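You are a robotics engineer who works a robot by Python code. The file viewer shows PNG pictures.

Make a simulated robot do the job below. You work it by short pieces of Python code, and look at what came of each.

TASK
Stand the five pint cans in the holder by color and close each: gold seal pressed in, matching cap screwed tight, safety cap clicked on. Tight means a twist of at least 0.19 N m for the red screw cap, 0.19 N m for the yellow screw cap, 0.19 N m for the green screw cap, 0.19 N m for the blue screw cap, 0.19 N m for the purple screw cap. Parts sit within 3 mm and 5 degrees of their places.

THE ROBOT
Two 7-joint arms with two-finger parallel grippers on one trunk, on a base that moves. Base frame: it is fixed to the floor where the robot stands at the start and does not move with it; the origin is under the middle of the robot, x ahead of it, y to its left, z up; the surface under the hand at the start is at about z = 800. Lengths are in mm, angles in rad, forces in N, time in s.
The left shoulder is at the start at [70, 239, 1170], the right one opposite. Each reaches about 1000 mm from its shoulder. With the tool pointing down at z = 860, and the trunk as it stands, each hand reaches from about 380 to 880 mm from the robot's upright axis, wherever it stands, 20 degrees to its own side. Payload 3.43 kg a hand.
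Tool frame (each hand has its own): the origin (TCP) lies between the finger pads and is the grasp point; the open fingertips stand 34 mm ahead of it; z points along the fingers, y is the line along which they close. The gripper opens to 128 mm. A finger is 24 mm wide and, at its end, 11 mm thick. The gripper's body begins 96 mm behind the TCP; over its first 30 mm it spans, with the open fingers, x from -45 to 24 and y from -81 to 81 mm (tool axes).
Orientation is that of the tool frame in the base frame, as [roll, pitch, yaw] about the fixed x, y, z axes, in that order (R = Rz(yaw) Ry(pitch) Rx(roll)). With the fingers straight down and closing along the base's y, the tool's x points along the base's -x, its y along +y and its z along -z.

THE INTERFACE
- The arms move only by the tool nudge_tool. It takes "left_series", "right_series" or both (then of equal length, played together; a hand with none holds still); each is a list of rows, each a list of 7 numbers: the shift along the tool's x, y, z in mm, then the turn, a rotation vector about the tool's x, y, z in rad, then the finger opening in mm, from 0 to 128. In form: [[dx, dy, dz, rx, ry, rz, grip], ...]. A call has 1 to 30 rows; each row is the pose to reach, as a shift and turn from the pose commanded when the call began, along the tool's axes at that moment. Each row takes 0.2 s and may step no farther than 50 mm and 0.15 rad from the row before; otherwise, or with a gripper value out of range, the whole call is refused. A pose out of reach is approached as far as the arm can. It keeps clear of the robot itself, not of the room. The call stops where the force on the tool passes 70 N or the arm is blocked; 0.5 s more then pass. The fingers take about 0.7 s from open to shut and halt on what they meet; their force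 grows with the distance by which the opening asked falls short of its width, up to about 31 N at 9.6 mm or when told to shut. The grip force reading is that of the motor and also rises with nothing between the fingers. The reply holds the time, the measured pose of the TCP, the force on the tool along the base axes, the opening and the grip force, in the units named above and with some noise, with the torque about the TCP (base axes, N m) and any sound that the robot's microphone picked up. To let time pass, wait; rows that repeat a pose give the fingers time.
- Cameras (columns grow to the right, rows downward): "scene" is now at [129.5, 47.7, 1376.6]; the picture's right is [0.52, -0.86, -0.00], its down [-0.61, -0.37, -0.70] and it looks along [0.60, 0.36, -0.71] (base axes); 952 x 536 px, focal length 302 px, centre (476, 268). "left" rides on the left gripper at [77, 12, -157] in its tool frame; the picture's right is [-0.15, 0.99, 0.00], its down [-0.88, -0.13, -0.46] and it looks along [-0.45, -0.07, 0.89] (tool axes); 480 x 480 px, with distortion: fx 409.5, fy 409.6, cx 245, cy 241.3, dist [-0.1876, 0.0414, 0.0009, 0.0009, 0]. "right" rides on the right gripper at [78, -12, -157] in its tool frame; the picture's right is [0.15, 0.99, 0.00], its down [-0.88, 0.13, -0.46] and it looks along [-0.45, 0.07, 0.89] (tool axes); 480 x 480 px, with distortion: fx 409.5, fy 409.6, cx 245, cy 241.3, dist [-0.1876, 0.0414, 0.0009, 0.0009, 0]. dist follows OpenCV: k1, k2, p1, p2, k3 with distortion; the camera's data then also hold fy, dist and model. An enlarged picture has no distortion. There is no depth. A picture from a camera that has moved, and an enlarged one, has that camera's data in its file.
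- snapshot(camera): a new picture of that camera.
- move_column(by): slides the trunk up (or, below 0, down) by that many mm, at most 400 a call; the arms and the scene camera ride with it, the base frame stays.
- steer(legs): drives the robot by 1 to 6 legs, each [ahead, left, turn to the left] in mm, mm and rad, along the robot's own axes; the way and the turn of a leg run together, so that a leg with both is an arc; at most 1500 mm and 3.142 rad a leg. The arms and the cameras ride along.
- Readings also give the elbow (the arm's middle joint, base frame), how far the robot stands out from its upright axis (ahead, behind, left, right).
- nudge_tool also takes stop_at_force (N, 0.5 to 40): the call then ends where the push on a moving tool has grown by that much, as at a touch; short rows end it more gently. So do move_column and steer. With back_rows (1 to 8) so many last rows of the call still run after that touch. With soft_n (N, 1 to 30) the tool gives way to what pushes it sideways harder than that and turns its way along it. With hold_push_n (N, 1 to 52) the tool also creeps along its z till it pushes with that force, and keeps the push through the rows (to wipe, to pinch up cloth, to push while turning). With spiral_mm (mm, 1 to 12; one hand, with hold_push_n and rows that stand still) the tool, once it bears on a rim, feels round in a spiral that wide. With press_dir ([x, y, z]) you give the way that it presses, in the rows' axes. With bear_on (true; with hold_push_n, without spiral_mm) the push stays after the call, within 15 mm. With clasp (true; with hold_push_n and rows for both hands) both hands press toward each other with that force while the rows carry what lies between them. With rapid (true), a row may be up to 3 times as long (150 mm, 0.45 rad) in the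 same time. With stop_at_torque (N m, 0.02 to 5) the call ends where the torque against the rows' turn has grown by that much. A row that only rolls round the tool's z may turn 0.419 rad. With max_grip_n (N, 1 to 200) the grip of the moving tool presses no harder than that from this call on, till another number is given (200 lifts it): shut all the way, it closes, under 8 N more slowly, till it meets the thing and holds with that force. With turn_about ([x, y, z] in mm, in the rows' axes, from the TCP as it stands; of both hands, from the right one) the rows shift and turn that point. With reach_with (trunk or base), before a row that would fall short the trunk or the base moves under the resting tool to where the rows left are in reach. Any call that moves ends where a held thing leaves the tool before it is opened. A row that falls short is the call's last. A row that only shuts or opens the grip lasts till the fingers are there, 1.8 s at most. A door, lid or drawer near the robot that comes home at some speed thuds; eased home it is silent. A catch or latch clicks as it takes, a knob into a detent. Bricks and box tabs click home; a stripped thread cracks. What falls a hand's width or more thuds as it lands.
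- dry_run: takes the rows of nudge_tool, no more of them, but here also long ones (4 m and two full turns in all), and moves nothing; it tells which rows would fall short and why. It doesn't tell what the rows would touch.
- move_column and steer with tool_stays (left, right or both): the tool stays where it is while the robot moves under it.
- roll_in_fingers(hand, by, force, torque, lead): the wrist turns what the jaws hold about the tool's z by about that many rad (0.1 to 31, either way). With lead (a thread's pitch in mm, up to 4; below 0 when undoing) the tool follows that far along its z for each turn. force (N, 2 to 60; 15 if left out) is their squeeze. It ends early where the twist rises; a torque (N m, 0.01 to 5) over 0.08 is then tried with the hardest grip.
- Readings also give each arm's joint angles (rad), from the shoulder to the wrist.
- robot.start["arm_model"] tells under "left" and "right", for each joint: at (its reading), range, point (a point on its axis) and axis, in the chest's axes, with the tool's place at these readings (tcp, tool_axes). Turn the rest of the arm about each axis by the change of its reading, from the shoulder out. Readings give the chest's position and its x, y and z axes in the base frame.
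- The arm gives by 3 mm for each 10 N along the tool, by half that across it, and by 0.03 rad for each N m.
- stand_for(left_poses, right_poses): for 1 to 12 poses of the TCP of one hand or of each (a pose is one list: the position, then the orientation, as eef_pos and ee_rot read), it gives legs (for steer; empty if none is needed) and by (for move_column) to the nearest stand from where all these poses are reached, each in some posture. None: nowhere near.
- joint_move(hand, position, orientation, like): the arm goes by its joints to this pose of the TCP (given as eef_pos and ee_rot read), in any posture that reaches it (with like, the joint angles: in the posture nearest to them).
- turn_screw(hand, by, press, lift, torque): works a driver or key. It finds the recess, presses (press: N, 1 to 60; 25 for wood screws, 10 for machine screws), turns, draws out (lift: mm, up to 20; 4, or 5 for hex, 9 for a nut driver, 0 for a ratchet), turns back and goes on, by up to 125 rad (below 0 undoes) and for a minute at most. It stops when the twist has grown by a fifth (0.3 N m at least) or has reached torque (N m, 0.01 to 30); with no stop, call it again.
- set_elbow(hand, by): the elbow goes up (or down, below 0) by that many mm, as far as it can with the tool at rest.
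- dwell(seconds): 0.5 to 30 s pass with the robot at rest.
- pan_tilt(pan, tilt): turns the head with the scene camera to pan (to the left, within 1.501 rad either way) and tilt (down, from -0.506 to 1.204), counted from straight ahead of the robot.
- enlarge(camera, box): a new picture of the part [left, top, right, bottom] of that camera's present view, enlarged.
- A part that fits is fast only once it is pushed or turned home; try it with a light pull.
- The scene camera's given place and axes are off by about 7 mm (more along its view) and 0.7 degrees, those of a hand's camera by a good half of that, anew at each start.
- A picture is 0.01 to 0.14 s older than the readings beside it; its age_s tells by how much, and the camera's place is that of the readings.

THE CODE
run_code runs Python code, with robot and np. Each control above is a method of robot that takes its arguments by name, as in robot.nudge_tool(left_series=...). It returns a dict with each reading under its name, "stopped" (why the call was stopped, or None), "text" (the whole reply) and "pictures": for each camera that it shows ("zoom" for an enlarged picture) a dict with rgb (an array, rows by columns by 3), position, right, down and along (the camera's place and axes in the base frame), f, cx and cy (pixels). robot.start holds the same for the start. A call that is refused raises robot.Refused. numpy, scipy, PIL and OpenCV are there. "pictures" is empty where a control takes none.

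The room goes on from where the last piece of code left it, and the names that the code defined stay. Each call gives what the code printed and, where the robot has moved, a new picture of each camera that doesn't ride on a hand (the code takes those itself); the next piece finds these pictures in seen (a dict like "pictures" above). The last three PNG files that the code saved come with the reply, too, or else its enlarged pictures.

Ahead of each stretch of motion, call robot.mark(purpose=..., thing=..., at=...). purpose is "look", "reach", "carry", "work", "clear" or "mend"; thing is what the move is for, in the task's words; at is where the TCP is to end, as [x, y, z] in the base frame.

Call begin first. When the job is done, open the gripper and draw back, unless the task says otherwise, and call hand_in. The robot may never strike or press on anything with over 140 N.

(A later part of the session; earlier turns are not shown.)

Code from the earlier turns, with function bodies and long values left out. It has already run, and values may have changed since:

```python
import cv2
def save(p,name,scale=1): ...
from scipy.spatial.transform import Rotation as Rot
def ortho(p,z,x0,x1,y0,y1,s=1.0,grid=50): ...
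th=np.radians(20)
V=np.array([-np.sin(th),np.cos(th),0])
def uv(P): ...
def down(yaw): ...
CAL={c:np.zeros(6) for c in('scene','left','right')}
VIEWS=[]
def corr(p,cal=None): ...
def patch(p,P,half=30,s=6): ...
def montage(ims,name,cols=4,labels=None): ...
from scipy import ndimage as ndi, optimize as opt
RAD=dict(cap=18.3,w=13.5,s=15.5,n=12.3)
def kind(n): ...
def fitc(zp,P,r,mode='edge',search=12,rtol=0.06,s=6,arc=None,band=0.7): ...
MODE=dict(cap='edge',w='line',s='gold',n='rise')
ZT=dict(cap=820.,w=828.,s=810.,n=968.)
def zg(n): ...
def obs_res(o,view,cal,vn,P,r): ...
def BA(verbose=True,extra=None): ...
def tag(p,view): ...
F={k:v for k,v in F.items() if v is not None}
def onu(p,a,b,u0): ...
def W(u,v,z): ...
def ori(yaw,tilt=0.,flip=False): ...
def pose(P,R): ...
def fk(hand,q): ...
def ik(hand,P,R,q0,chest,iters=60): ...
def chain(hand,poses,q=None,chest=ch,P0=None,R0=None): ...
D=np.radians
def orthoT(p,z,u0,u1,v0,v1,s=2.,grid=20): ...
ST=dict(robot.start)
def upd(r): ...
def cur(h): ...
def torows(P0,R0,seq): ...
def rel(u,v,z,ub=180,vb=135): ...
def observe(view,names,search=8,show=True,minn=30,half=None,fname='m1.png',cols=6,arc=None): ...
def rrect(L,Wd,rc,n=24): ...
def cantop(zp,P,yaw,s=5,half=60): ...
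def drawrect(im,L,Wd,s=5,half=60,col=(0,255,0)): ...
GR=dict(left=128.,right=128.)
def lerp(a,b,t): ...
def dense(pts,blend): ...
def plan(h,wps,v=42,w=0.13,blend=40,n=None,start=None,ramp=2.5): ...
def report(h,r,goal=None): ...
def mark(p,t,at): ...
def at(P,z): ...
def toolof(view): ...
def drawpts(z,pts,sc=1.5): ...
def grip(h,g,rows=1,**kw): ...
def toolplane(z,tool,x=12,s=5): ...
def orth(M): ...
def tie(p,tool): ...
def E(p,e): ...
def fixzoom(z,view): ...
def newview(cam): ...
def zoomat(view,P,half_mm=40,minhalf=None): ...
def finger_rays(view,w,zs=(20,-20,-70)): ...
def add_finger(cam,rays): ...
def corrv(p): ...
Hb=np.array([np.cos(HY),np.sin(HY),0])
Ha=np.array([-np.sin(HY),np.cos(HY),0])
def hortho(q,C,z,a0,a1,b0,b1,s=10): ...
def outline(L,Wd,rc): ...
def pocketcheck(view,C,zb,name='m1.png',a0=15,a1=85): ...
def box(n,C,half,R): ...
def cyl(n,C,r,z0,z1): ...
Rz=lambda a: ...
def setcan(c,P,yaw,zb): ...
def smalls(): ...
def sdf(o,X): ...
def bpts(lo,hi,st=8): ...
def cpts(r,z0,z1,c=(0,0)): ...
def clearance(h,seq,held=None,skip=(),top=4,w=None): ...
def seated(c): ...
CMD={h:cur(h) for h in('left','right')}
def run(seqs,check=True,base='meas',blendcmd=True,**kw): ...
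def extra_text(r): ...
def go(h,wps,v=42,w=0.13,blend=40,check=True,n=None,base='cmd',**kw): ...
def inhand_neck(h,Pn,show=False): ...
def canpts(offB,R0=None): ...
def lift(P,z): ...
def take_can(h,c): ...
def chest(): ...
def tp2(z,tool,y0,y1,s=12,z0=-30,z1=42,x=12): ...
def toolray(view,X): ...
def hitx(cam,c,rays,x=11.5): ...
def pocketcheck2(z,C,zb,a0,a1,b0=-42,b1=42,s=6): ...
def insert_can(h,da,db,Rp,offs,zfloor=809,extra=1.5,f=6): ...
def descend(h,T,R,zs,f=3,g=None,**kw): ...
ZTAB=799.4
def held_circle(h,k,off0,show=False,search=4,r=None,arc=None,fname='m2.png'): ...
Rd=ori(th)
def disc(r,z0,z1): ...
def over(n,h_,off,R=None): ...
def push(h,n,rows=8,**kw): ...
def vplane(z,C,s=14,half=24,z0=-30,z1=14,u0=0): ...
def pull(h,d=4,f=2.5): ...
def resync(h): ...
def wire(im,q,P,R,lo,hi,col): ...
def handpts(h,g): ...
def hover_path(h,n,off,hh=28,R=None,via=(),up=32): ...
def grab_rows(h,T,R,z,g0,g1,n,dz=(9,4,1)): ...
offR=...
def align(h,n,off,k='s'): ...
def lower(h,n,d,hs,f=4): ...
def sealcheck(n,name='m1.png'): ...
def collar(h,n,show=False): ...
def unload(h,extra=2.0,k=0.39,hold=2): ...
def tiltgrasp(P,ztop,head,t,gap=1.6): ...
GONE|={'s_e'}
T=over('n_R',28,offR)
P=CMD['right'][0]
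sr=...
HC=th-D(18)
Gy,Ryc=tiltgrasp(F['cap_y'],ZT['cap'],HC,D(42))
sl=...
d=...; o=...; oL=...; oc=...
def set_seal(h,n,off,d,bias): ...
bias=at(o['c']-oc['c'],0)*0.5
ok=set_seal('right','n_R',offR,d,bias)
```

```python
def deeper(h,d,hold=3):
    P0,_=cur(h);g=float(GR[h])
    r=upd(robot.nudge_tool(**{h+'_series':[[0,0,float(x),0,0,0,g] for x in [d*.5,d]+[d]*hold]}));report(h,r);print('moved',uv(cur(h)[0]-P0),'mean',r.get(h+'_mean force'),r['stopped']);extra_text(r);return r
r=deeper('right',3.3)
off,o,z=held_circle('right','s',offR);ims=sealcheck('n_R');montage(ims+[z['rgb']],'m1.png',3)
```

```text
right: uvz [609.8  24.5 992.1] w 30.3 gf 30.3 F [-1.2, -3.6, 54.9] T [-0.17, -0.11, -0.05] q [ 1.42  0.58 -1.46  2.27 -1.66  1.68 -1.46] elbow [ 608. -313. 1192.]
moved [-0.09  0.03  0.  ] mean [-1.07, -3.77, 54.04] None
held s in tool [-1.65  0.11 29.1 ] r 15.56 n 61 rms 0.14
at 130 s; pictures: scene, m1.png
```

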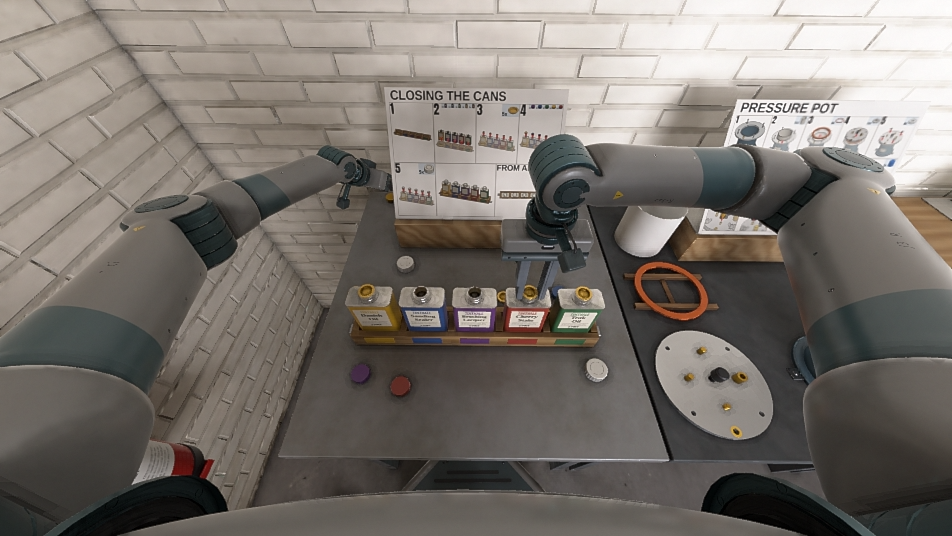

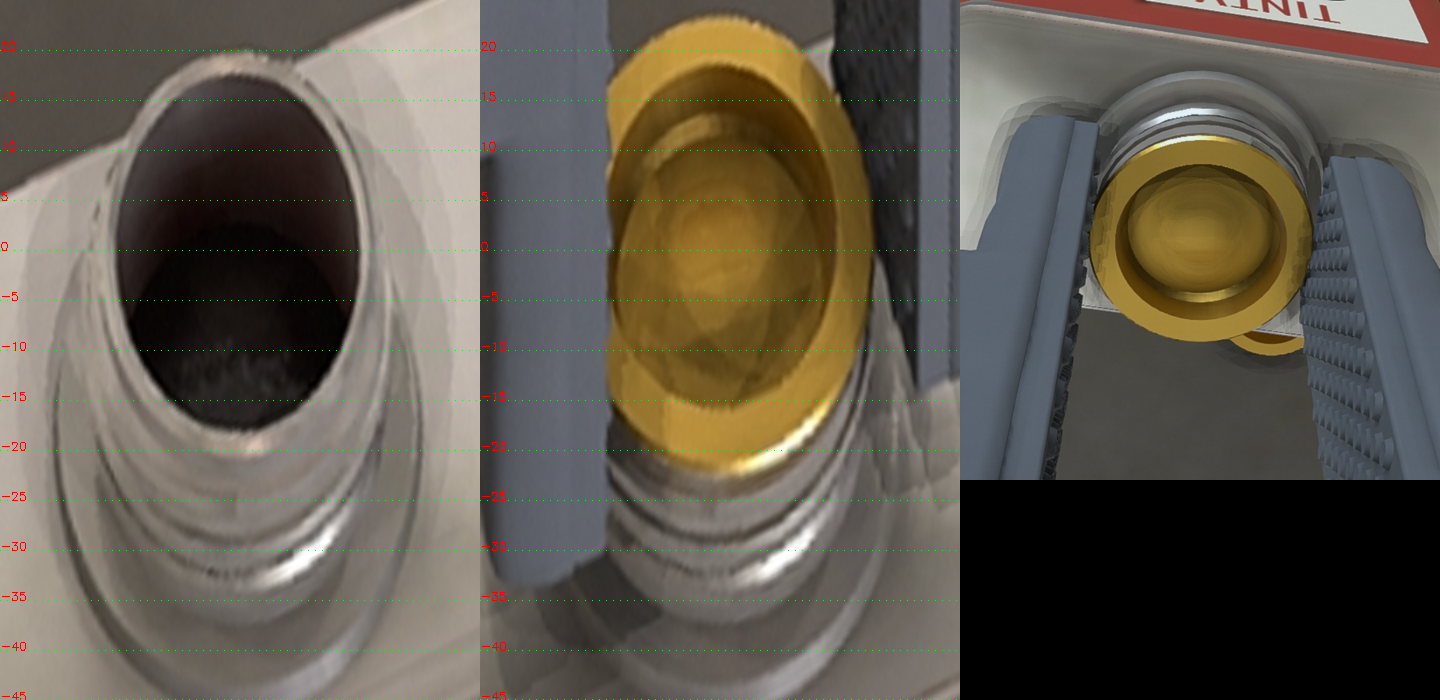

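```python
def top_press(h,n,off,g=38,rise=9,gp=6,f=50):
    d=0.41*ST[h+'_contact_force'][2] if ST[h+'_contact_force'][2]>3 else 0;g0=float(GR[h]);x=float(off[0])
    rows=([[0,0,-d*.55,0,0,0,g0],[0,0,-d,0,0,0,g0]] if d else [])+[[0,0,-d,0,0,0,g],[x/2,0,-d-rise*.6,0,0,0,g],[x,0,-d-rise,0,0,0,g],[x,0,-d-rise,0,0,0,gp]]
    r=upd(robot.nudge_tool(**{h+'_series':rows}));GR[h]=gp;report(h,r);extra_text(r);resync(h)
    P,R=cur(h);print('tips - neck',uv(P+R.apply([0,0,34])-F[n]))
r=top_press('right','n_R',offR,rise=8)
r=push('right',50,12);P,R=cur('right');print('tips above lip',(P+R.apply([0,0,34])-F['n_R'])[2])
ims=sealcheck('n_R')
```

```text
right: uvz [610.5  23.4 999.4] w 6.5 gf 0.1 F [0.7, -0.6, -0.2] T [0.02, -0.03, 0.01] q [ 1.44  0.58 -1.44  2.27 -1.62  1.69 -1.46] elbow [ 613. -311. 1201.]
tips - neck [-1.76 -1.8   5.09]
right: uvz [612.6  24.1 996.8] w 6.5 gf 0.0 F [0.3, -4.8, 50.2] T [-0.2, 0.04, -0.02] q [ 1.43  0.58 -1.44  2.27 -1.64  1.68 -1.46] elbow [ 613. -309. 1197.]
moved [ 2.08  0.73 -2.6 ] t 135.6 stopped None
   >> heard: snap
tips above lip 2.4921494612350443
at 136 s; pictures: scene, m1.png
```

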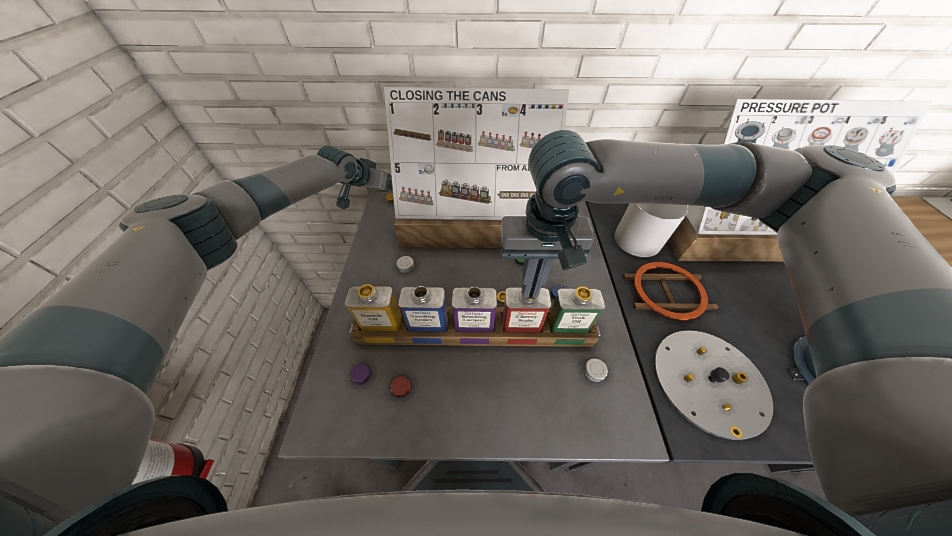

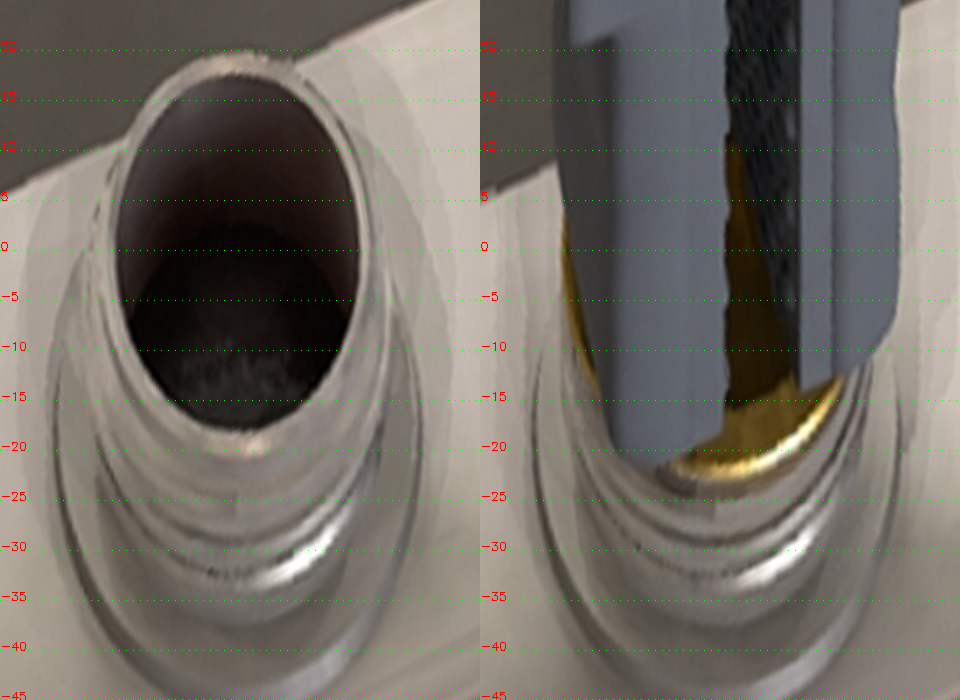

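```python
resync('right')
def fetch_path(h,n,R,g,zh,ztop=1025,g0=None):
    P=CMD[h][0];return plan(h,[(at(P,ztop),None,g0),(at(F[n],ztop),R,g),lift(F[n],zh)],blend=[18,30],w=0.145,start=CMD[h])
s=fetch_path('right','s_b',Rd,42,845,1018)
if clearance('right',s[3:],skip=('table','s_b'))>8:
    mark('reach','gold seal',at(F['s_b'],835))
    r=run({'right':s},base='cmd')
    vR=newview('right');oR=observe(vR,['s_b','s_a','cap_g'],minn=50)
    P,R=cur('right');print('seal in tool',R.inv().apply(oR['s_b']['c']-P))
```

```text
clear: [((9.3, 6), ('fingers', 's_a')), ((32.3, 6), ('cam', 'neck_r')), ((41.4, 4), ('fingers', 'holder')), ((42.0, 6), ('body', 'can_r'))]
right: uvz [697.1  58.5 844.6] w 42.4 gf 0.0 F [0.6, 0.0, 0.1] T [-0.01, 0.02, 0.01] q [ 1.23  0.47 -1.57  1.87 -1.9   1.51 -1.73] elbow [ 611. -268. 1111.]
   err uvz [-4.6  0.3 -0.4] rot(mrad) [ 4.6 12.  -1.5]
   meas-cmd [-2.3  0.2 -0.2] [ 2.3  6.  -0.8]
rows 10 t 138.2 stopped None
s_b 77 [-0.5 -0.1] 15.81 72 | s_a 77 [-0.3 -0.3] 15.87 42 | cap_g 77 [7.8 0.6] 18.07 35 | 
seal in tool [-4.65 -0.43 39.05]
at 138 s; pictures: scene, m1.png
```

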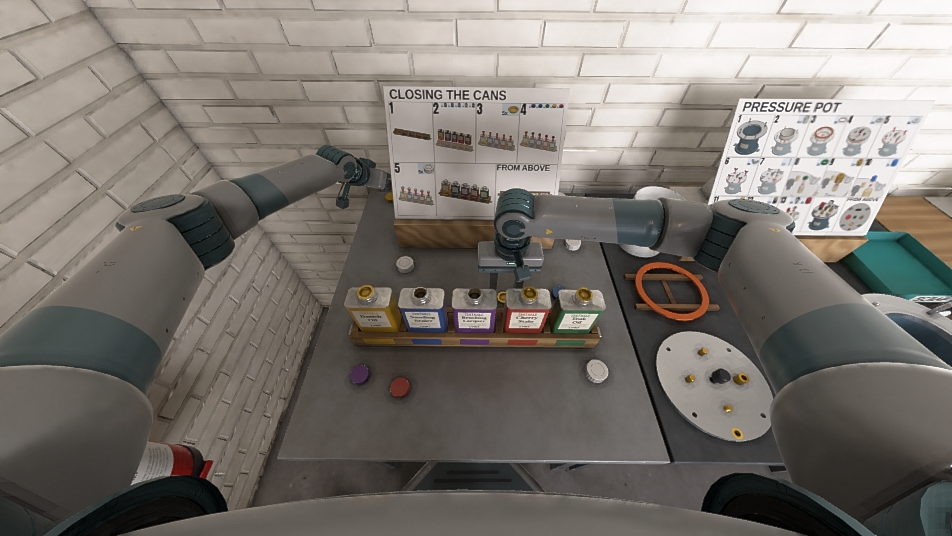

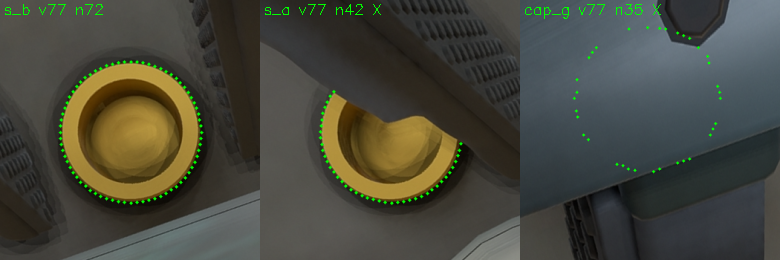

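```python
def cmd_shift(h,d): CMD[h]=(CMD[h][0]+CMD[h][1].apply(d),CMD[h][1])
def resync(h):
    "keep the commanded heading and side place, take the depth from the load"
    P,R=cur(h);Fz=ST[h+'_contact_force'][2];C=CMD[h][0].copy();C[2]=P[2]-(0.4*Fz if Fz>3 else 0)
    CMD[h]=(C,CMD[h][1])
def pick(h,n,T,R,z,g0,g1,grip_n=22):
    P,_=cur(h);dz=P[2]-z
    r=run({h:[(at(T,z+dz*.6),R,g0),(at(T,z+dz*.25),R,g0),(at(T,z),R,g1),(at(T,z),R,0),(at(T,z),R,0)]},max_grip_n=grip_n)
    GONE.add(n);smalls();return r
def carry_seal(h,n,neck):
    P,R=cur(h);off,o,z=held_circle(h,'s',R.inv().apply(F[n]-P))
    T=over(neck,28,off);P=CMD[h][0]
    s=plan(h,[lift(P,T[2]+30),(T+[0,0,30],Rd),(T,Rd)],blend=[60,12],start=CMD[h])
    if clearance(h,s,disc(15.6,29,35),w=31,skip=('table',))<8: return None
    mark('carry','gold seal',over(neck,1,off))
    run({h:s},base='cmd')
    d,o,z=align(h,neck,off);oc,_z=collar(h,neck);montage([z['rgb'],o['vis'],oc['vis']],'m1.png',3)
    return off,d,at(o['c']-oc['c'],0)*0.5
r=pick('right','s_b',oR['s_b']['c'],Rd,835.2,42,39)
if 28<ST['right_width']<32: offR,d,bias=carry_seal('right','s_b','n_P')
```

```text
right: uvz [702.4  59.  835.4] w 30.0 gf 18.5 F [-0.4, -0.5, 0.1] T [-0.01, -0.01, -0.01] q [ 1.22  0.47 -1.58  1.85 -1.92  1.5  -1.74] elbow [ 611. -265. 1108.]
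   err uvz [1.2 0.7 0.2] rot(mrad) [ 1.6  3.  -0.5]
   meas-cmd [-0.8  0.6 -0. ] [ 2.6  6.  -0.8]
rows 5 t 140.4 stopped None
held s in tool [-0.41  0.24 29.9 ] r 15.9 n 64 rms 0.07
clear: [((13.4, 0), ('fingers', 's_a')), ((22.5, 10), ('held', 'neck_p')), ((23.5, 10), ('fingers', 'neck_p')), ((25.1, 0), ('held', 's_a'))]
right: uvz [ 609.1  130.  1017.4] w 30.0 gf 18.4 F [0.1, -0.3, -0.7] T [-0.03, 0.03, 0.03] q [ 1.46  0.3  -1.44  2.12 -1.61  1.71 -1.33] elbow [ 653. -203. 1210.]
   err uvz [-2.7 -0.2 -0.8] rot(mrad) [-0.6  4.  -0.5]
   meas-cmd [-2.  -0.2 -0.6] [-0.4  3.  -0.4]
rows 11 t 143.3 stopped None
held s in tool [-0.51  0.24 29.9 ] r 15.66 n 50 rms 0.13
neck seen [-1.38 -0.67  0.  ] r 12.28 72 part-neck [-1.3   0.42 27.19]
collar [  1.93   0.67 -16.7 ] 17.83 46
at 143 s; pictures: scene, m1.png
```

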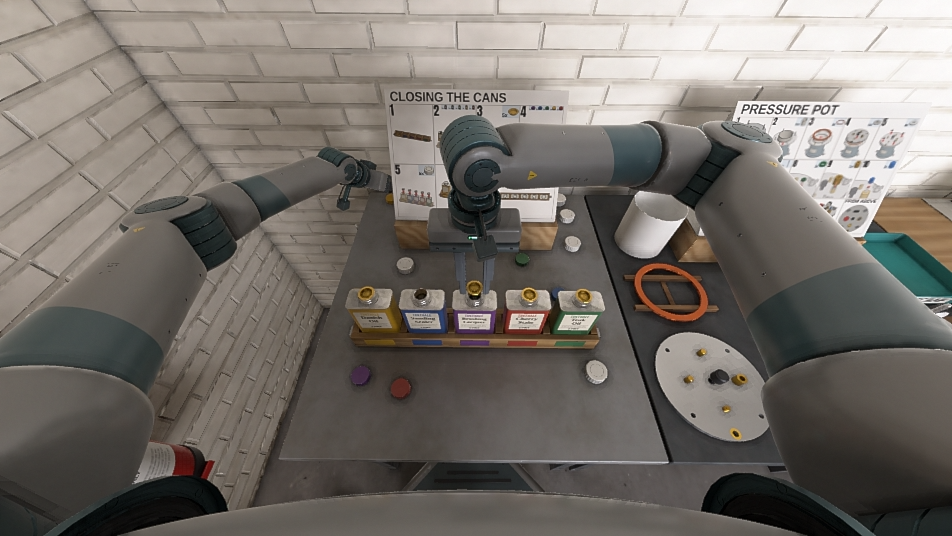

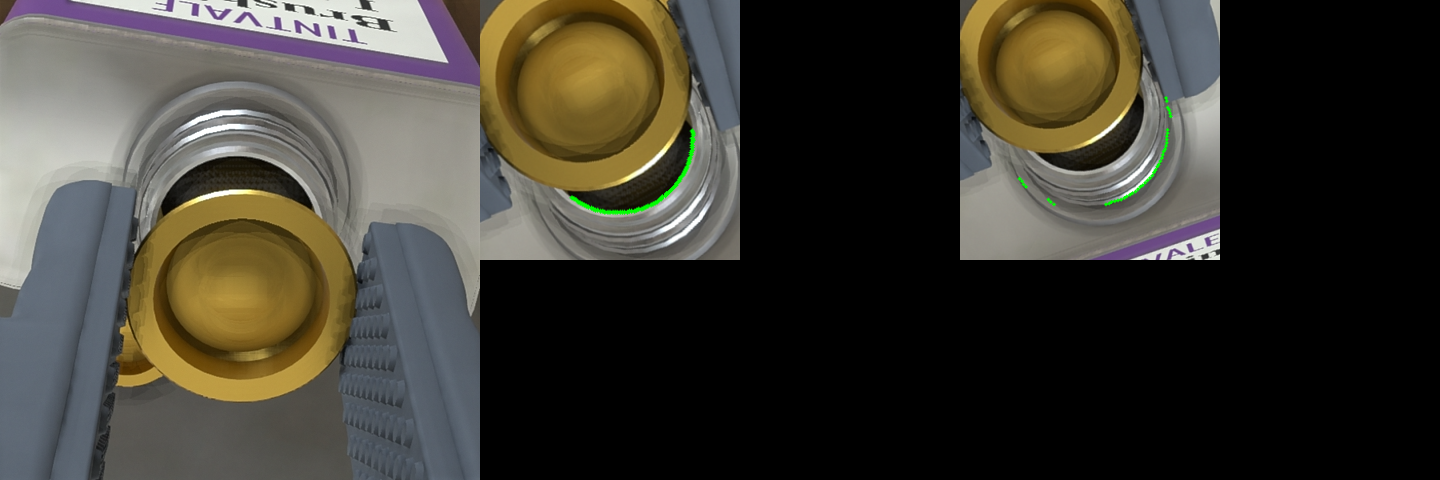

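```python
def byradius(c,r_obs,r_true,view,w=0.7):
    cam=corr(view)['position'];return cam+(c-cam)*(r_true/r_obs)**w
def topshot(h,n):
    v=newview(h);z=zoomat(v,F[n]-[0,0,18]-Hb*8,52);return z
def track(z0,z1,n,s=8):
    "how far the can seems to have moved from picture z0 to z1 (base frame)"
    C=F[n];f=lambda z,m:cv2.GaussianBlur(hortho(corr(z),C,C[2]-18,-45-m,45+m,-24.5-m,-13+m,s).astype(np.float32).mean(2),(0,0),1.2)
    hp=lambda a:a-cv2.GaussianBlur(a,(0,0),10)
    a=hp(f(z0,4))[4*s:-4*s,4*s:-4*s];b=hp(f(z1,4))
    M=cv2.matchTemplate(b,a,cv2.TM_CCOEFF_NORMED);_,mx,_,(c,r_)=cv2.minMaxLoc(M)
    dv=-(r_-4*s)/s*Ha+(c-4*s)/s*Hb;print('track',uv(dv),round(mx,2));return dv,mx
def align(h,n,off,k='s',rt=15.5):
    off2,o,z=held_circle(h,k,off);v=VIEWS[-1];P,R=cur(h)
    off2=R.inv().apply(byradius(o['c'],o['r'],rt,v)-P)
    z=zoomat(v,F[n],36);cam=corr(v)['position'];a=np.arctan2(cam[1]-F[n][1],cam[0]-F[n][0])
    o=fitc(z,F[n],RAD['n'],'rise',search=4,rtol=0.0,arc=(a-1.15,a+1.15))
    nk=o['c'];d=P+R.apply(off2)-nk;print('neck seen',uv(nk-F[n]),'r',round(o['r'],2),o['n'],'off',off2,'part-neck',uv(d))
    return off2,nk,topshot(h,n),z,o
def set_seal(h,n,off,nk,z0):
    mark('work','gold seal',over(n,1,off))
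    P,R=cur(h);T=nk+[0,0,9.5]-R.apply(off)
    run({h:plan(h,[(T,R)],v=12)})
    dv,mx=track(z0,topshot(h,n),n);P,R=cur(h)
    d2=P+R.apply(off)-(nk+dv);print('seal-neck',uv(d2))
    if np.hypot(*d2[:2])>2.5 or mx<0.6: return False
    return lower(h,n,d2,[7.5,6,4.5,3,1.5,0,-1.5])<4.8
def top_press(h,n,off,g=38,rise=8.5,gp=6,f=50):
    g0=float(GR[h]);x=float(off[0])
    rows=[[0,0,0,0,0,0,g],[x/2,0,-rise*.6,0,0,0,g],[x,0,-rise,0,0,0,g],[x,0,-rise,0,0,0,gp]]
    r=upd(robot.nudge_tool(**{h+'_series':rows}));GR[h]=gp;cmd_shift(h,rows[-1][:3]);extra_text(r)
    P,R=cur(h);e=P+R.apply([0,0,34])-F[n];print('tips - neck',uv(e))
    if np.hypot(*e[:2])>4 or e[2]<3: return False
    r=push(h,f,12);resync(h);P,R=cur(h);print('tips above lip',(P+R.apply([0,0,34])-F[n])[2]);return 'snap' in r['text']
offR,nk,z0,z,o=align('right','n_P',offR)
ok=set_seal('right','n_P',offR,nk,z0);print('entered',ok)
if ok: ok=top_press('right','n_P',offR);print('snapped',ok)
ims=sealcheck('n_P')
```

```text
held s in tool [-0.51  0.25 29.9 ] r 15.65 n 50 rms 0.13
neck seen [-1.38 -0.67  0.  ] r 12.28 72 off [ 0.05  0.16 28.67] part-neck [-1.85  0.34 28.42]
right: uvz [612.3 130.3 997.7] w 30.0 gf 18.1 F [-0.5, -0.6, -0.3] T [-0.01, 0.01, 0.0] q [ 1.44  0.31 -1.46  2.12 -1.65  1.7  -1.34] elbow [ 653. -204. 1198.]
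   err uvz [ 1.4  0.7 -0.8] rot(mrad) [ 1.2 -0.  -0. ]
   meas-cmd [-0.6  0.4 -1.1] [ 0.6  2.4 -0.3]
rows 4 t 144.4 stopped None
track [0.5  0.37 0.  ] 0.92
seal-neck [0.85 0.33 8.72]
right: uvz [612.8 129.6 992.1] w 30.0 gf 18.1 F [-0.4, 0.7, -0.9] T [0.0, -0.01, 0.01] q [ 1.43  0.31 -1.47  2.12 -1.66  1.69 -1.35] elbow [ 650. -206. 1194.]
   err uvz [ 1.3 -0.4  4.6] rot(mrad) [0. 0. 0.]
   meas-cmd [ 0.6  0.  -0. ] [ 0.5  2.  -0.2]
rows 7 t 146.4 stopped stopped in row 7 (right hand): the force on the tool changed by as much as was asked; the commanded pose now lies on the row's line, as far along as the tool got
height over lip 3.1
entered True
tips - neck [-0.46 -0.58  7.29]
right: uvz [610.3 129.3 995.4] w 5.1 gf 0.0 F [-1.9, -5.2, 48.1] T [-0.18, 0.08, -0.02] q [ 1.43  0.31 -1.47  2.11 -1.66  1.69 -1.35] elbow [ 650. -201. 1194.]
moved [-1.63 -0.68 -6.2 ] t 151.9 stopped None
   >> heard: snap
tips above lip 1.08980664114506
snapped True
at 152 s; pictures: scene, m1.png
```

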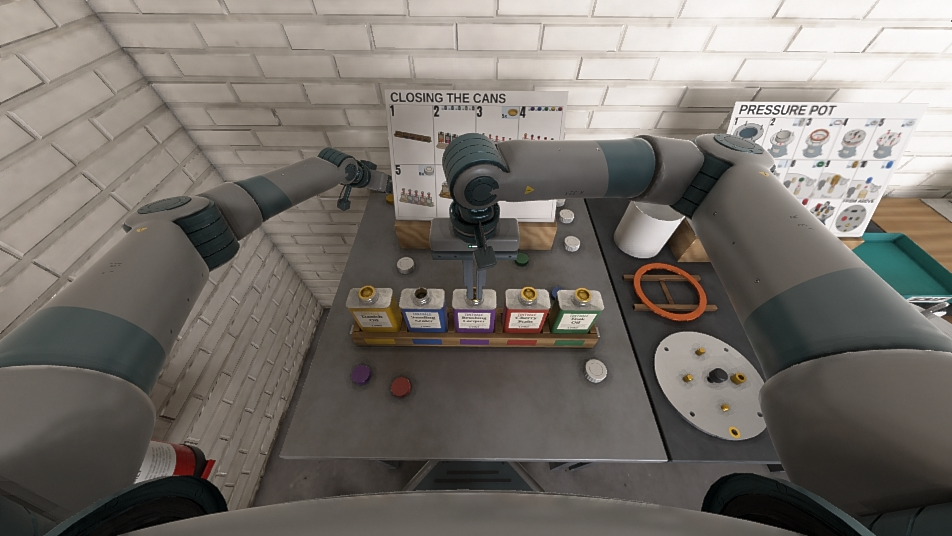

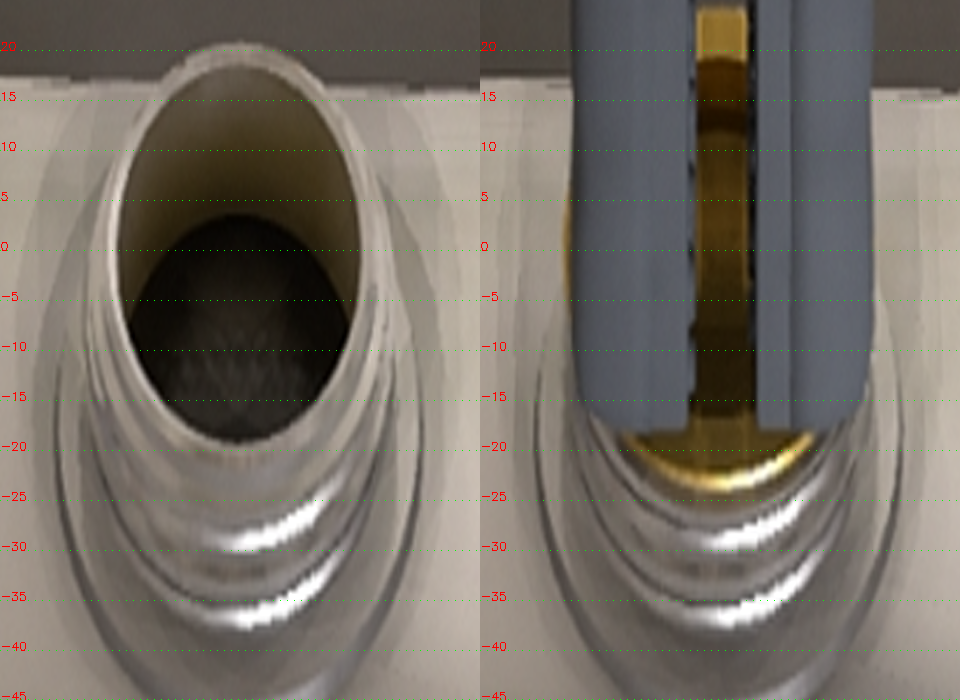

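```python
def carry_seal(h,n,neck):
    P,R=cur(h);off,o,z=held_circle(h,'s',R.inv().apply(F[n]-P))
    T=over(neck,28,off);P=CMD[h][0]
    s=plan(h,[lift(P,T[2]+30),(T+[0,0,30],Rd),(T,Rd)],blend=[60,12],start=CMD[h])
    if clearance(h,s,disc(15.6,29,35),w=31,skip=('table',))<8: return None
    mark('carry','gold seal',over(neck,1,off))
    run({h:s},base='cmd')
    off,nk,z0,z,o=align(h,neck,off);montage([z['rgb'],o['vis']],'m1.png',3)
    return off,nk,z0
s=fetch_path('right','s_a',Rd,42,845,1018)
if clearance('right',s[3:],skip=('table','s_a'))>8:
    mark('reach','gold seal',at(F['s_a'],835))
    r=run({'right':s},base='cmd')
    vR=newview('right');oR=observe(vR,['s_a'],minn=50,show=False)
    P,R=cur('right');e=R.inv().apply(oR['s_a']['c']-P);print('seal in tool',e)
    if oR['s_a']['n']>50 and np.hypot(*e[:2])<5:
        r=pick('right','s_a',oR['s_a']['c'],Rd,835.3,42,39)
        if 28<ST['right_width']<32: offR,nk,z0=carry_seal('right','s_a','n_B')
```

```text
clear: [((32.3, 6), ('cam', 'neck_p')), ((46.8, 4), ('fingers', 'holder')), ((48.0, 6), ('body', 'can_r')), ((48.1, 6), ('body', 'can_p'))]
right: uvz [707.6 114.5 847.4] w 41.8 gf 0.1 F [-0.1, 0.2, 0.2] T [-0.01, 0.04, -0.02] q [ 1.25  0.34 -1.59  1.76 -1.9   1.51 -1.7 ] elbow [ 629. -214. 1117.]
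   err uvz [-0.1  0.2  2.4] rot(mrad) [-3.6  4.   0.5]
   meas-cmd [-0.1  0.2  2.1] [-3.1  3.4  0.5]
rows 10 t 154.5 stopped None
s_a 85 [ 0.1 -0.4] 15.93 72 | 
seal in tool [-0.2  -0.39 41.9 ]
right: uvz [707.4 113.8 834. ] w 29.4 gf 18.6 F [1.7, -0.9, 3.5] T [-0.01, 0.03, 0.02] q [ 1.23  0.34 -1.6   1.75 -1.92  1.49 -1.7 ] elbow [ 632. -217. 1112.]
   err uvz [-0.3 -0.1 -1.3] rot(mrad) [ 0.4 -2.   1.5]
   meas-cmd [-0.3 -0.   0.7] [-2.3  1.2  1.7]
rows 5 t 156.6 stopped None
held s in tool [ 0.17  0.12 28.5 ] r 15.75 n 60 rms 0.07
clear: [((21.1, 11), ('held', 'neck_b')), ((22.1, 11), ('fingers', 'neck_b')), ((28.1, 0), ('cam', 'neck_p')), ((39.1, 11), ('held', 'can_b'))]
right: uvz [ 613.3  234.4 1017.1] w 29.4 gf 18.0 F [-0.1, 0.0, -0.6] T [-0.03, -0.01, 0.01] q [ 1.48  0.06 -1.46  1.91 -1.63  1.7  -1.3 ] elbow [ 667.  -96. 1216.]
   err uvz [-0.3  0.7  0.3] rot(mrad) [-2.6 -1.   1.5]
   meas-cmd [-0.2  0.6  0.3] [-2.3 -0.9  1.4]
rows 12 t 159.6 stopped None
held s in tool [ 0.22 -0.01 28.5 ] r 15.62 n 54 rms 0.1
neck seen [-0.54 -0.63  0.  ] r 12.21 69 off [ 0.64 -0.08 27.57] part-neck [-0.18  1.08 29.22]
at 160 s; pictures: scene, m1.png
```

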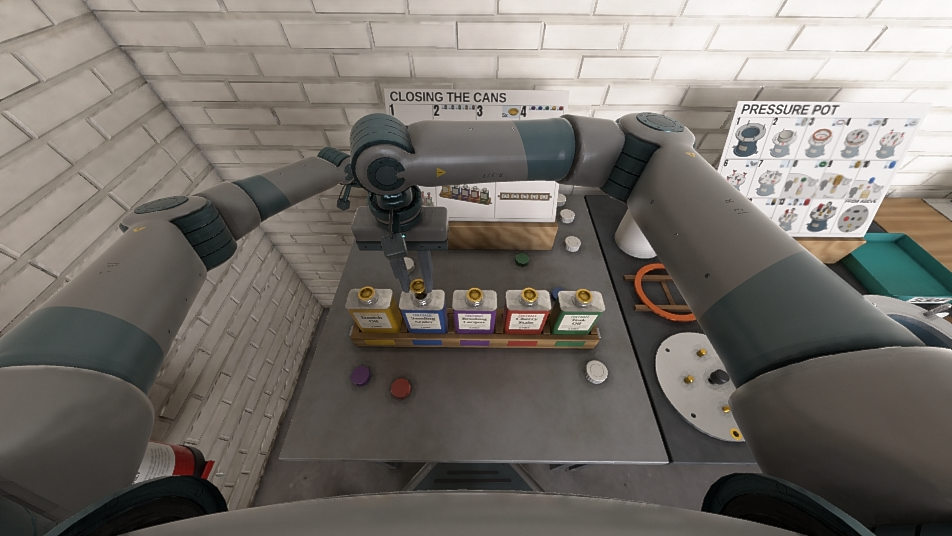

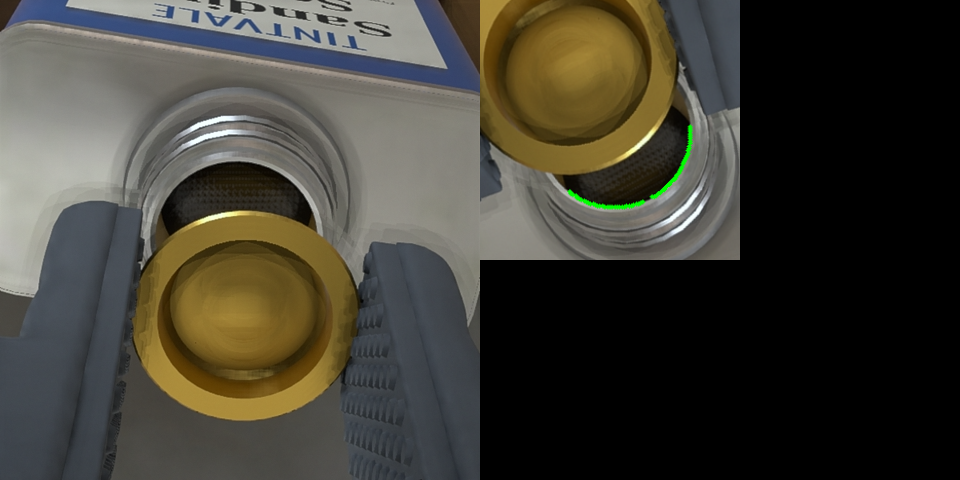

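```python
ok=set_seal('right','n_B',offR,nk,z0);print('entered',ok)
if ok: ok=top_press('right','n_B',offR);print('snapped',ok)
ims=sealcheck('n_B')
```

```text
right: uvz [613.  232.6 996.5] w 29.4 gf 18.0 F [-0.6, -0.3, 0.5] T [0.03, -0.03, -0.01] q [ 1.45  0.07 -1.49  1.91 -1.67  1.68 -1.31] elbow [ 660. -102. 1203.]
   err uvz [-0.5 -0.7 -0.9] rot(mrad) [0. 0. 0.]
   meas-cmd [-0.7 -0.1 -0.6] [-2.1 -0.8  1.2]
rows 5 t 160.9 stopped None
track [-0.5  -0.12 -0.  ] 0.94
seal-neck [-0.02 -0.6   8.62]
right: uvz [612.5 233.4 991.2] w 29.4 gf 17.8 F [1.2, -0.1, -0.4] T [0.0, 0.0, -0.04] q [ 1.44  0.07 -1.5   1.91 -1.67  1.67 -1.31] elbow [ 664. -100. 1199.]
   err uvz [-0.6  0.2  4.8] rot(mrad) [0. 0. 0.]
   meas-cmd [-1.1  0.1 -0. ] [-1.9 -0.7  1.1]
rows 7 t 162.7 stopped stopped in row 6 (right hand): the force on the tool changed by as much as was asked; the commanded pose now lies on the row's line, as far along as the tool got
height over lip 3.3
entered True
tips - neck [-0.76 -0.08  6.19]
right: uvz [612.3 233.7 995.2] w 5.0 gf 0.0 F [-1.1, -5.4, 49.3] T [-0.15, 0.07, 0.0] q [ 1.45  0.06 -1.5   1.9  -1.67  1.68 -1.31] elbow [ 664.  -98. 1201.]
moved [-0.48 -0.15 -5.3 ] t 168.2 stopped None
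   >> heard: snap
tips above lip 0.8900817901443361
snapped True
at 168 s; pictures: scene, m1.png
```

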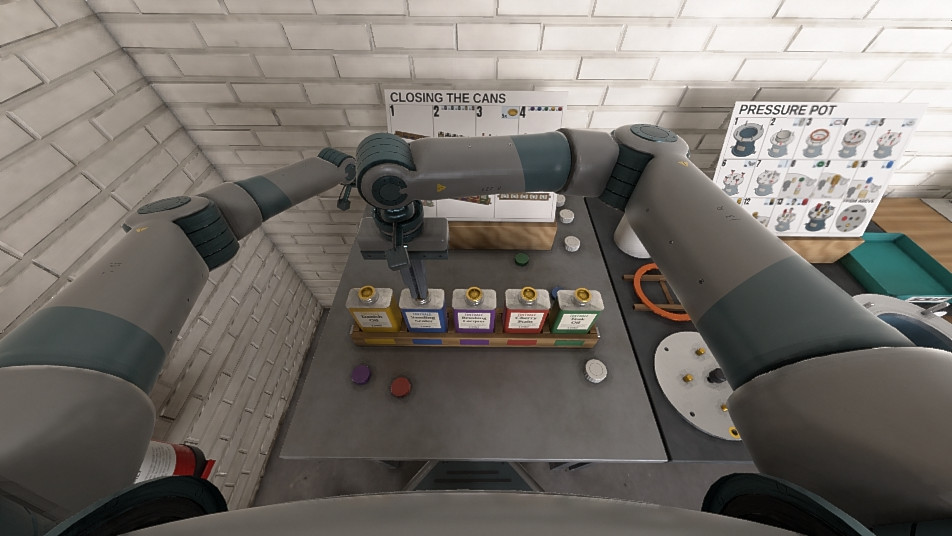

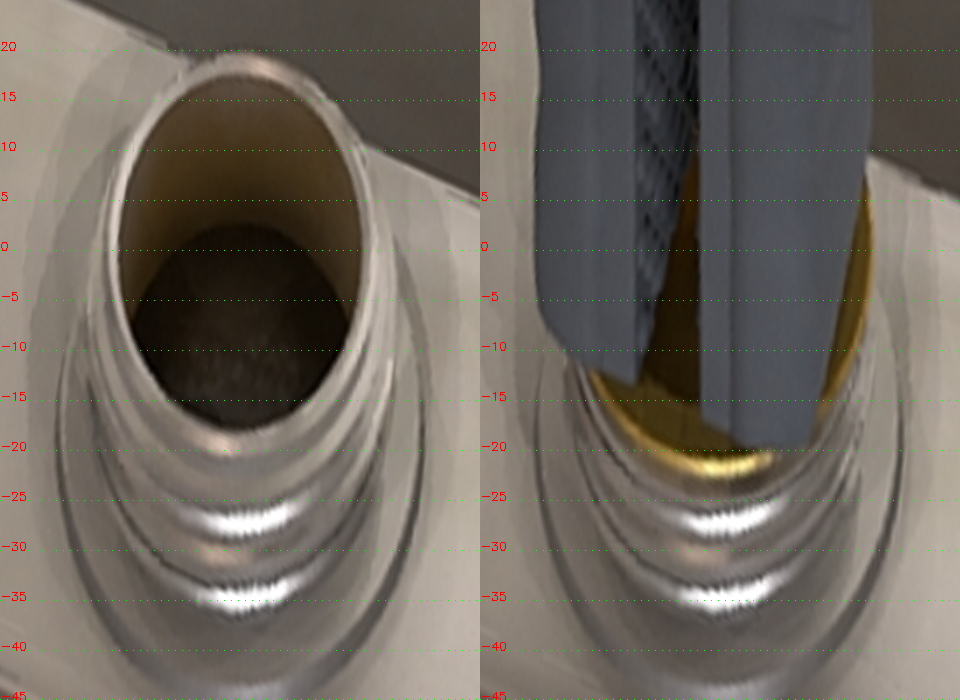

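```python
s=fetch_path('right','cap_b',Rd,50,856,1018)
if clearance('right',s[3:],skip=('table','cap_b'))>8:
    mark('reach','blue screw cap',at(F['cap_b'],837))
    r=run({'right':s},base='cmd')
    vR=newview('right');oR=observe(vR,['cap_b'],minn=50)
    P,R=cur('right');e=R.inv().apply(oR['cap_b']['c']-P);print('cap in tool',e)
    vS=newview('scene');save(zoomat(vS,F['n_P'],150),'c.png');save(zoomat(vR,F['cap_b'],40),'d.png',2)
```

```text
clear: [((23.3, 0), ('fingers', 'neck_p')), ((38.5, 2), ('fingers', 'neck_r')), ((41.3, 1), ('fingers', 'can_p')), ((42.9, 0), ('fingers', 'can_b'))]
right: uvz [710.7 -81.2 854.7] w 49.3 gf 0.1 F [0.5, -0.6, 0.8] T [-0.03, 0.01, 0.0] q [ 1.22  0.77 -1.53  1.93 -1.89  1.47 -1.96] elbow [ 547. -380. 1140.]
   err uvz [ 0.6  1.  -1.3] rot(mrad) [-2.6 -1.   4.5]
   meas-cmd [ 0.6  0.9 -1.2] [-2.3 -0.9  4.1]
rows 15 t 172.3 stopped None
cap_b 91 [0.3 0.5] 18.64 54 | 
cap in tool [ 0.22 -0.55 41.44]
at 172 s; pictures: scene, m1.png, c.png, d.png
```

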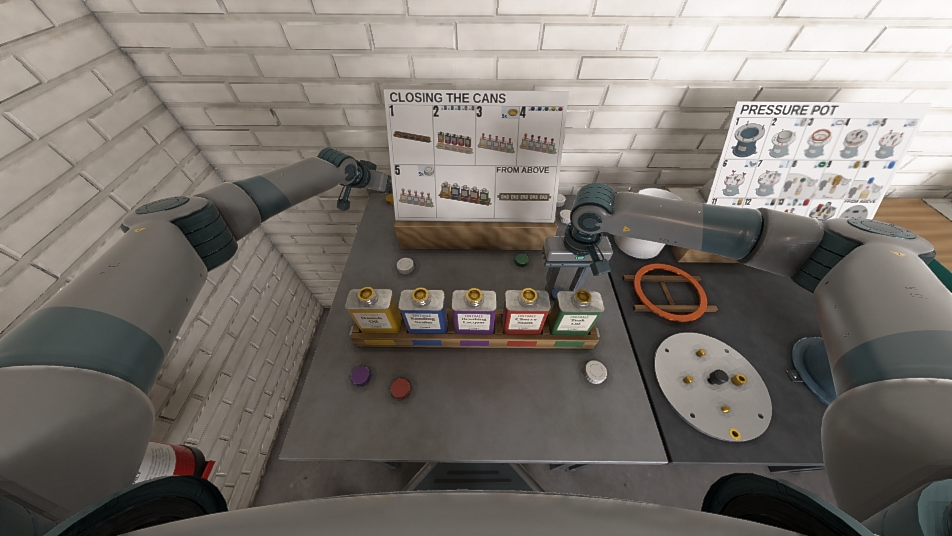

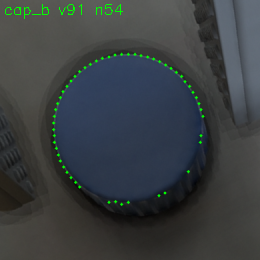

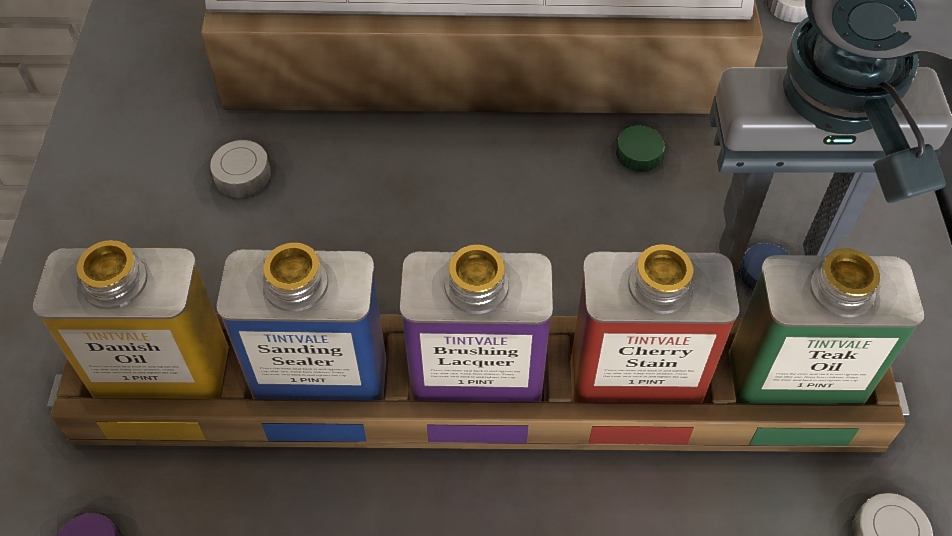

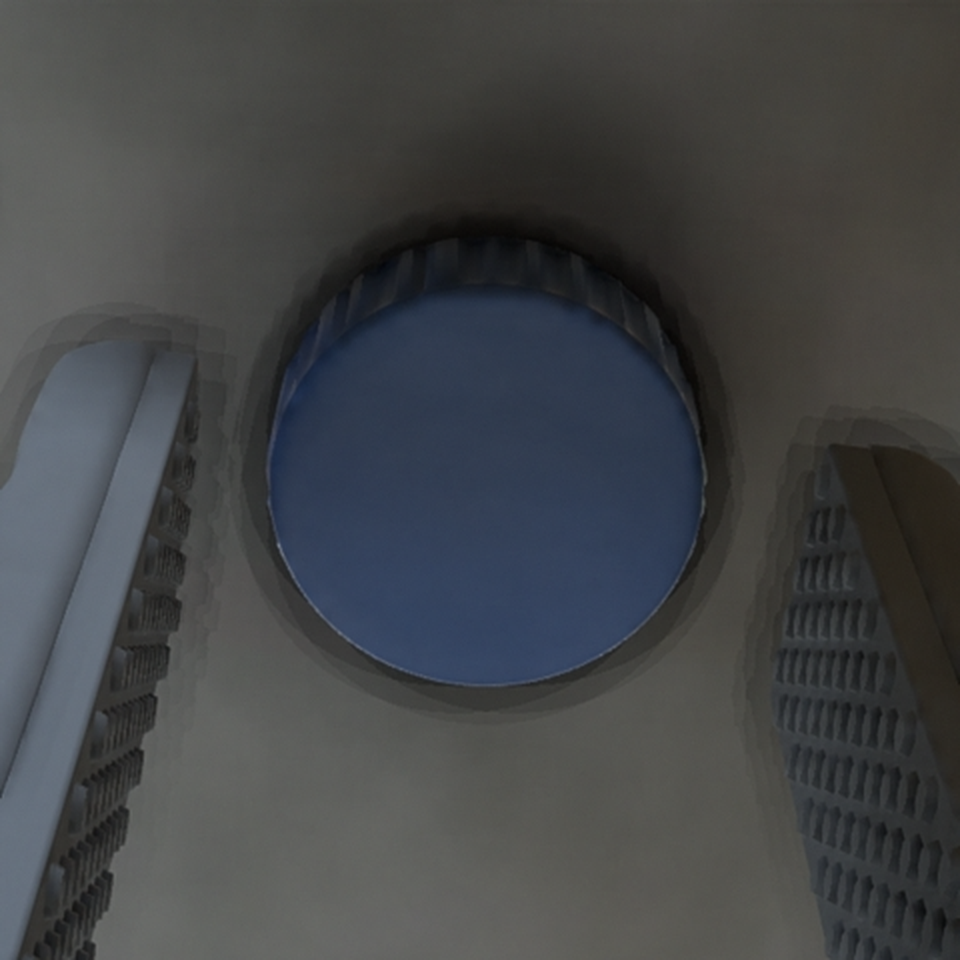

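```python
def align2(h,n,off,k,rt,tk='s',dz=1.3,rtarget=15.55,arcw=0.95):
    off2,o1,z=held_circle(h,k,off);v=VIEWS[-1];P,R=cur(h)
    if rt: off2=R.inv().apply(byradius(o1['c'],o1['r'],rt,v,0.5)-P)
    z=zoomat(v,F[n],42);cam=corr(v)['position'];a=np.arctan2(cam[1]-F[n][1],cam[0]-F[n][0])
    o=fitc(z,F[n]+[0,0,dz],rtarget,MODE[tk],search=4,rtol=0.0,arc=(a-arcw,a+arcw))
    # centre from the near arc with the known radius
    q=corr(z);Dw=o['D']@(z['Rm']@Rot.from_rotvec(CAL[h][3:]).as_matrix()).T;X=q['position']+Dw*((F[n][2]+dz-q['position'][2])/Dw[:,2])[:,None]
    c=opt.least_squares(lambda c:np.hypot(X[:,0]-c[0],X[:,1]-c[1])-rtarget,o['c'][:2]).x
    nk=np.r_[c,F[n][2]];d=P+R.apply(off2)-nk;print('neck seen',uv(nk-F[n]),'r',round(o['r'],2),o['n'],'off',off2,'part-neck',uv(d))
    montage([z['rgb'],o['vis'],o1['vis']],'m1.png',3)
    return off2,nk,topshot(h,n)
def carry_cap(h,n,neck,name,R=None,via=(),hh=45):
    R=R or Rd;P,Rn=cur(h);off,o,z=held_circle(h,'cap',Rn.inv().apply(F[n]-P))
    T=over(neck,hh,off,R);P=CMD[h][0]
    s=plan(h,[lift(P,T[2]+25)]+list(via)+[(T+[0,0,25],R),(T,R)],blend=[55]+[50]*len(via)+[12],start=CMD[h])
    if clearance(h,s,disc(19,off[2],off[2]+14),w=37,skip=('table',))<8: return None
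    mark('carry',name,over(neck,11,off,R))
    run({h:s},base='cmd')
    return align2(h,neck,off,'cap',None)
r=pick('right','cap_b',oR['cap_b']['c'],Rd,836.5,50,46)
if 34<ST['right_width']<39: offR,nk,z0=carry_cap('right','cap_b','n_B','blue screw cap')
```

```text
right: uvz [709.3 -82.  836.2] w 36.3 gf 18.2 F [0.5, -0.5, -0.2] T [0.02, 0.03, 0.0] q [ 1.19  0.76 -1.54  1.91 -1.91  1.44 -1.98] elbow [ 549. -377. 1127.]
   err uvz [-1.2 -0.2 -0.3] rot(mrad) [ 3.6  4.  -2.5]
   meas-cmd [-0.5  0.6 -1.3] [1.1 2.8 1.4]
rows 5 t 174.4 stopped None
held cap in tool [-0.31  0.12 22.94] r 18.2 n 56 rms 0.13
clear: [((30.6, 15), ('held', 'neck_b')), ((33.0, 0), ('cam', 'neck_g')), ((33.7, 15), ('fingers', 'neck_b')), ((44.4, 0), ('held', 'holder'))]
right: uvz [ 613.3  235.4 1028.5] w 36.3 gf 17.9 F [-0.7, 0.0, -0.4] T [0.01, -0.02, 0.0] q [ 1.52  0.06 -1.47  1.9  -1.59  1.68 -1.3 ] elbow [ 666.  -99. 1229.]
   err uvz [0.2 1.8 0.2] rot(mrad) [1.6 5.  1.5]
   meas-cmd [0.2 1.6 0.2] [1.4 4.5 1.4]
rows 16 t 178.6 stopped None
held cap in tool [ 0.27  0.14 22.94] r 18.35 n 48 rms 0.07
neck seen [-0.56  0.01  0.  ] r 15.39 55 off [ 0.27  0.14 22.94] part-neck [ 0.04  1.84 45.25]
at 179 s; pictures: scene, m1.png
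```

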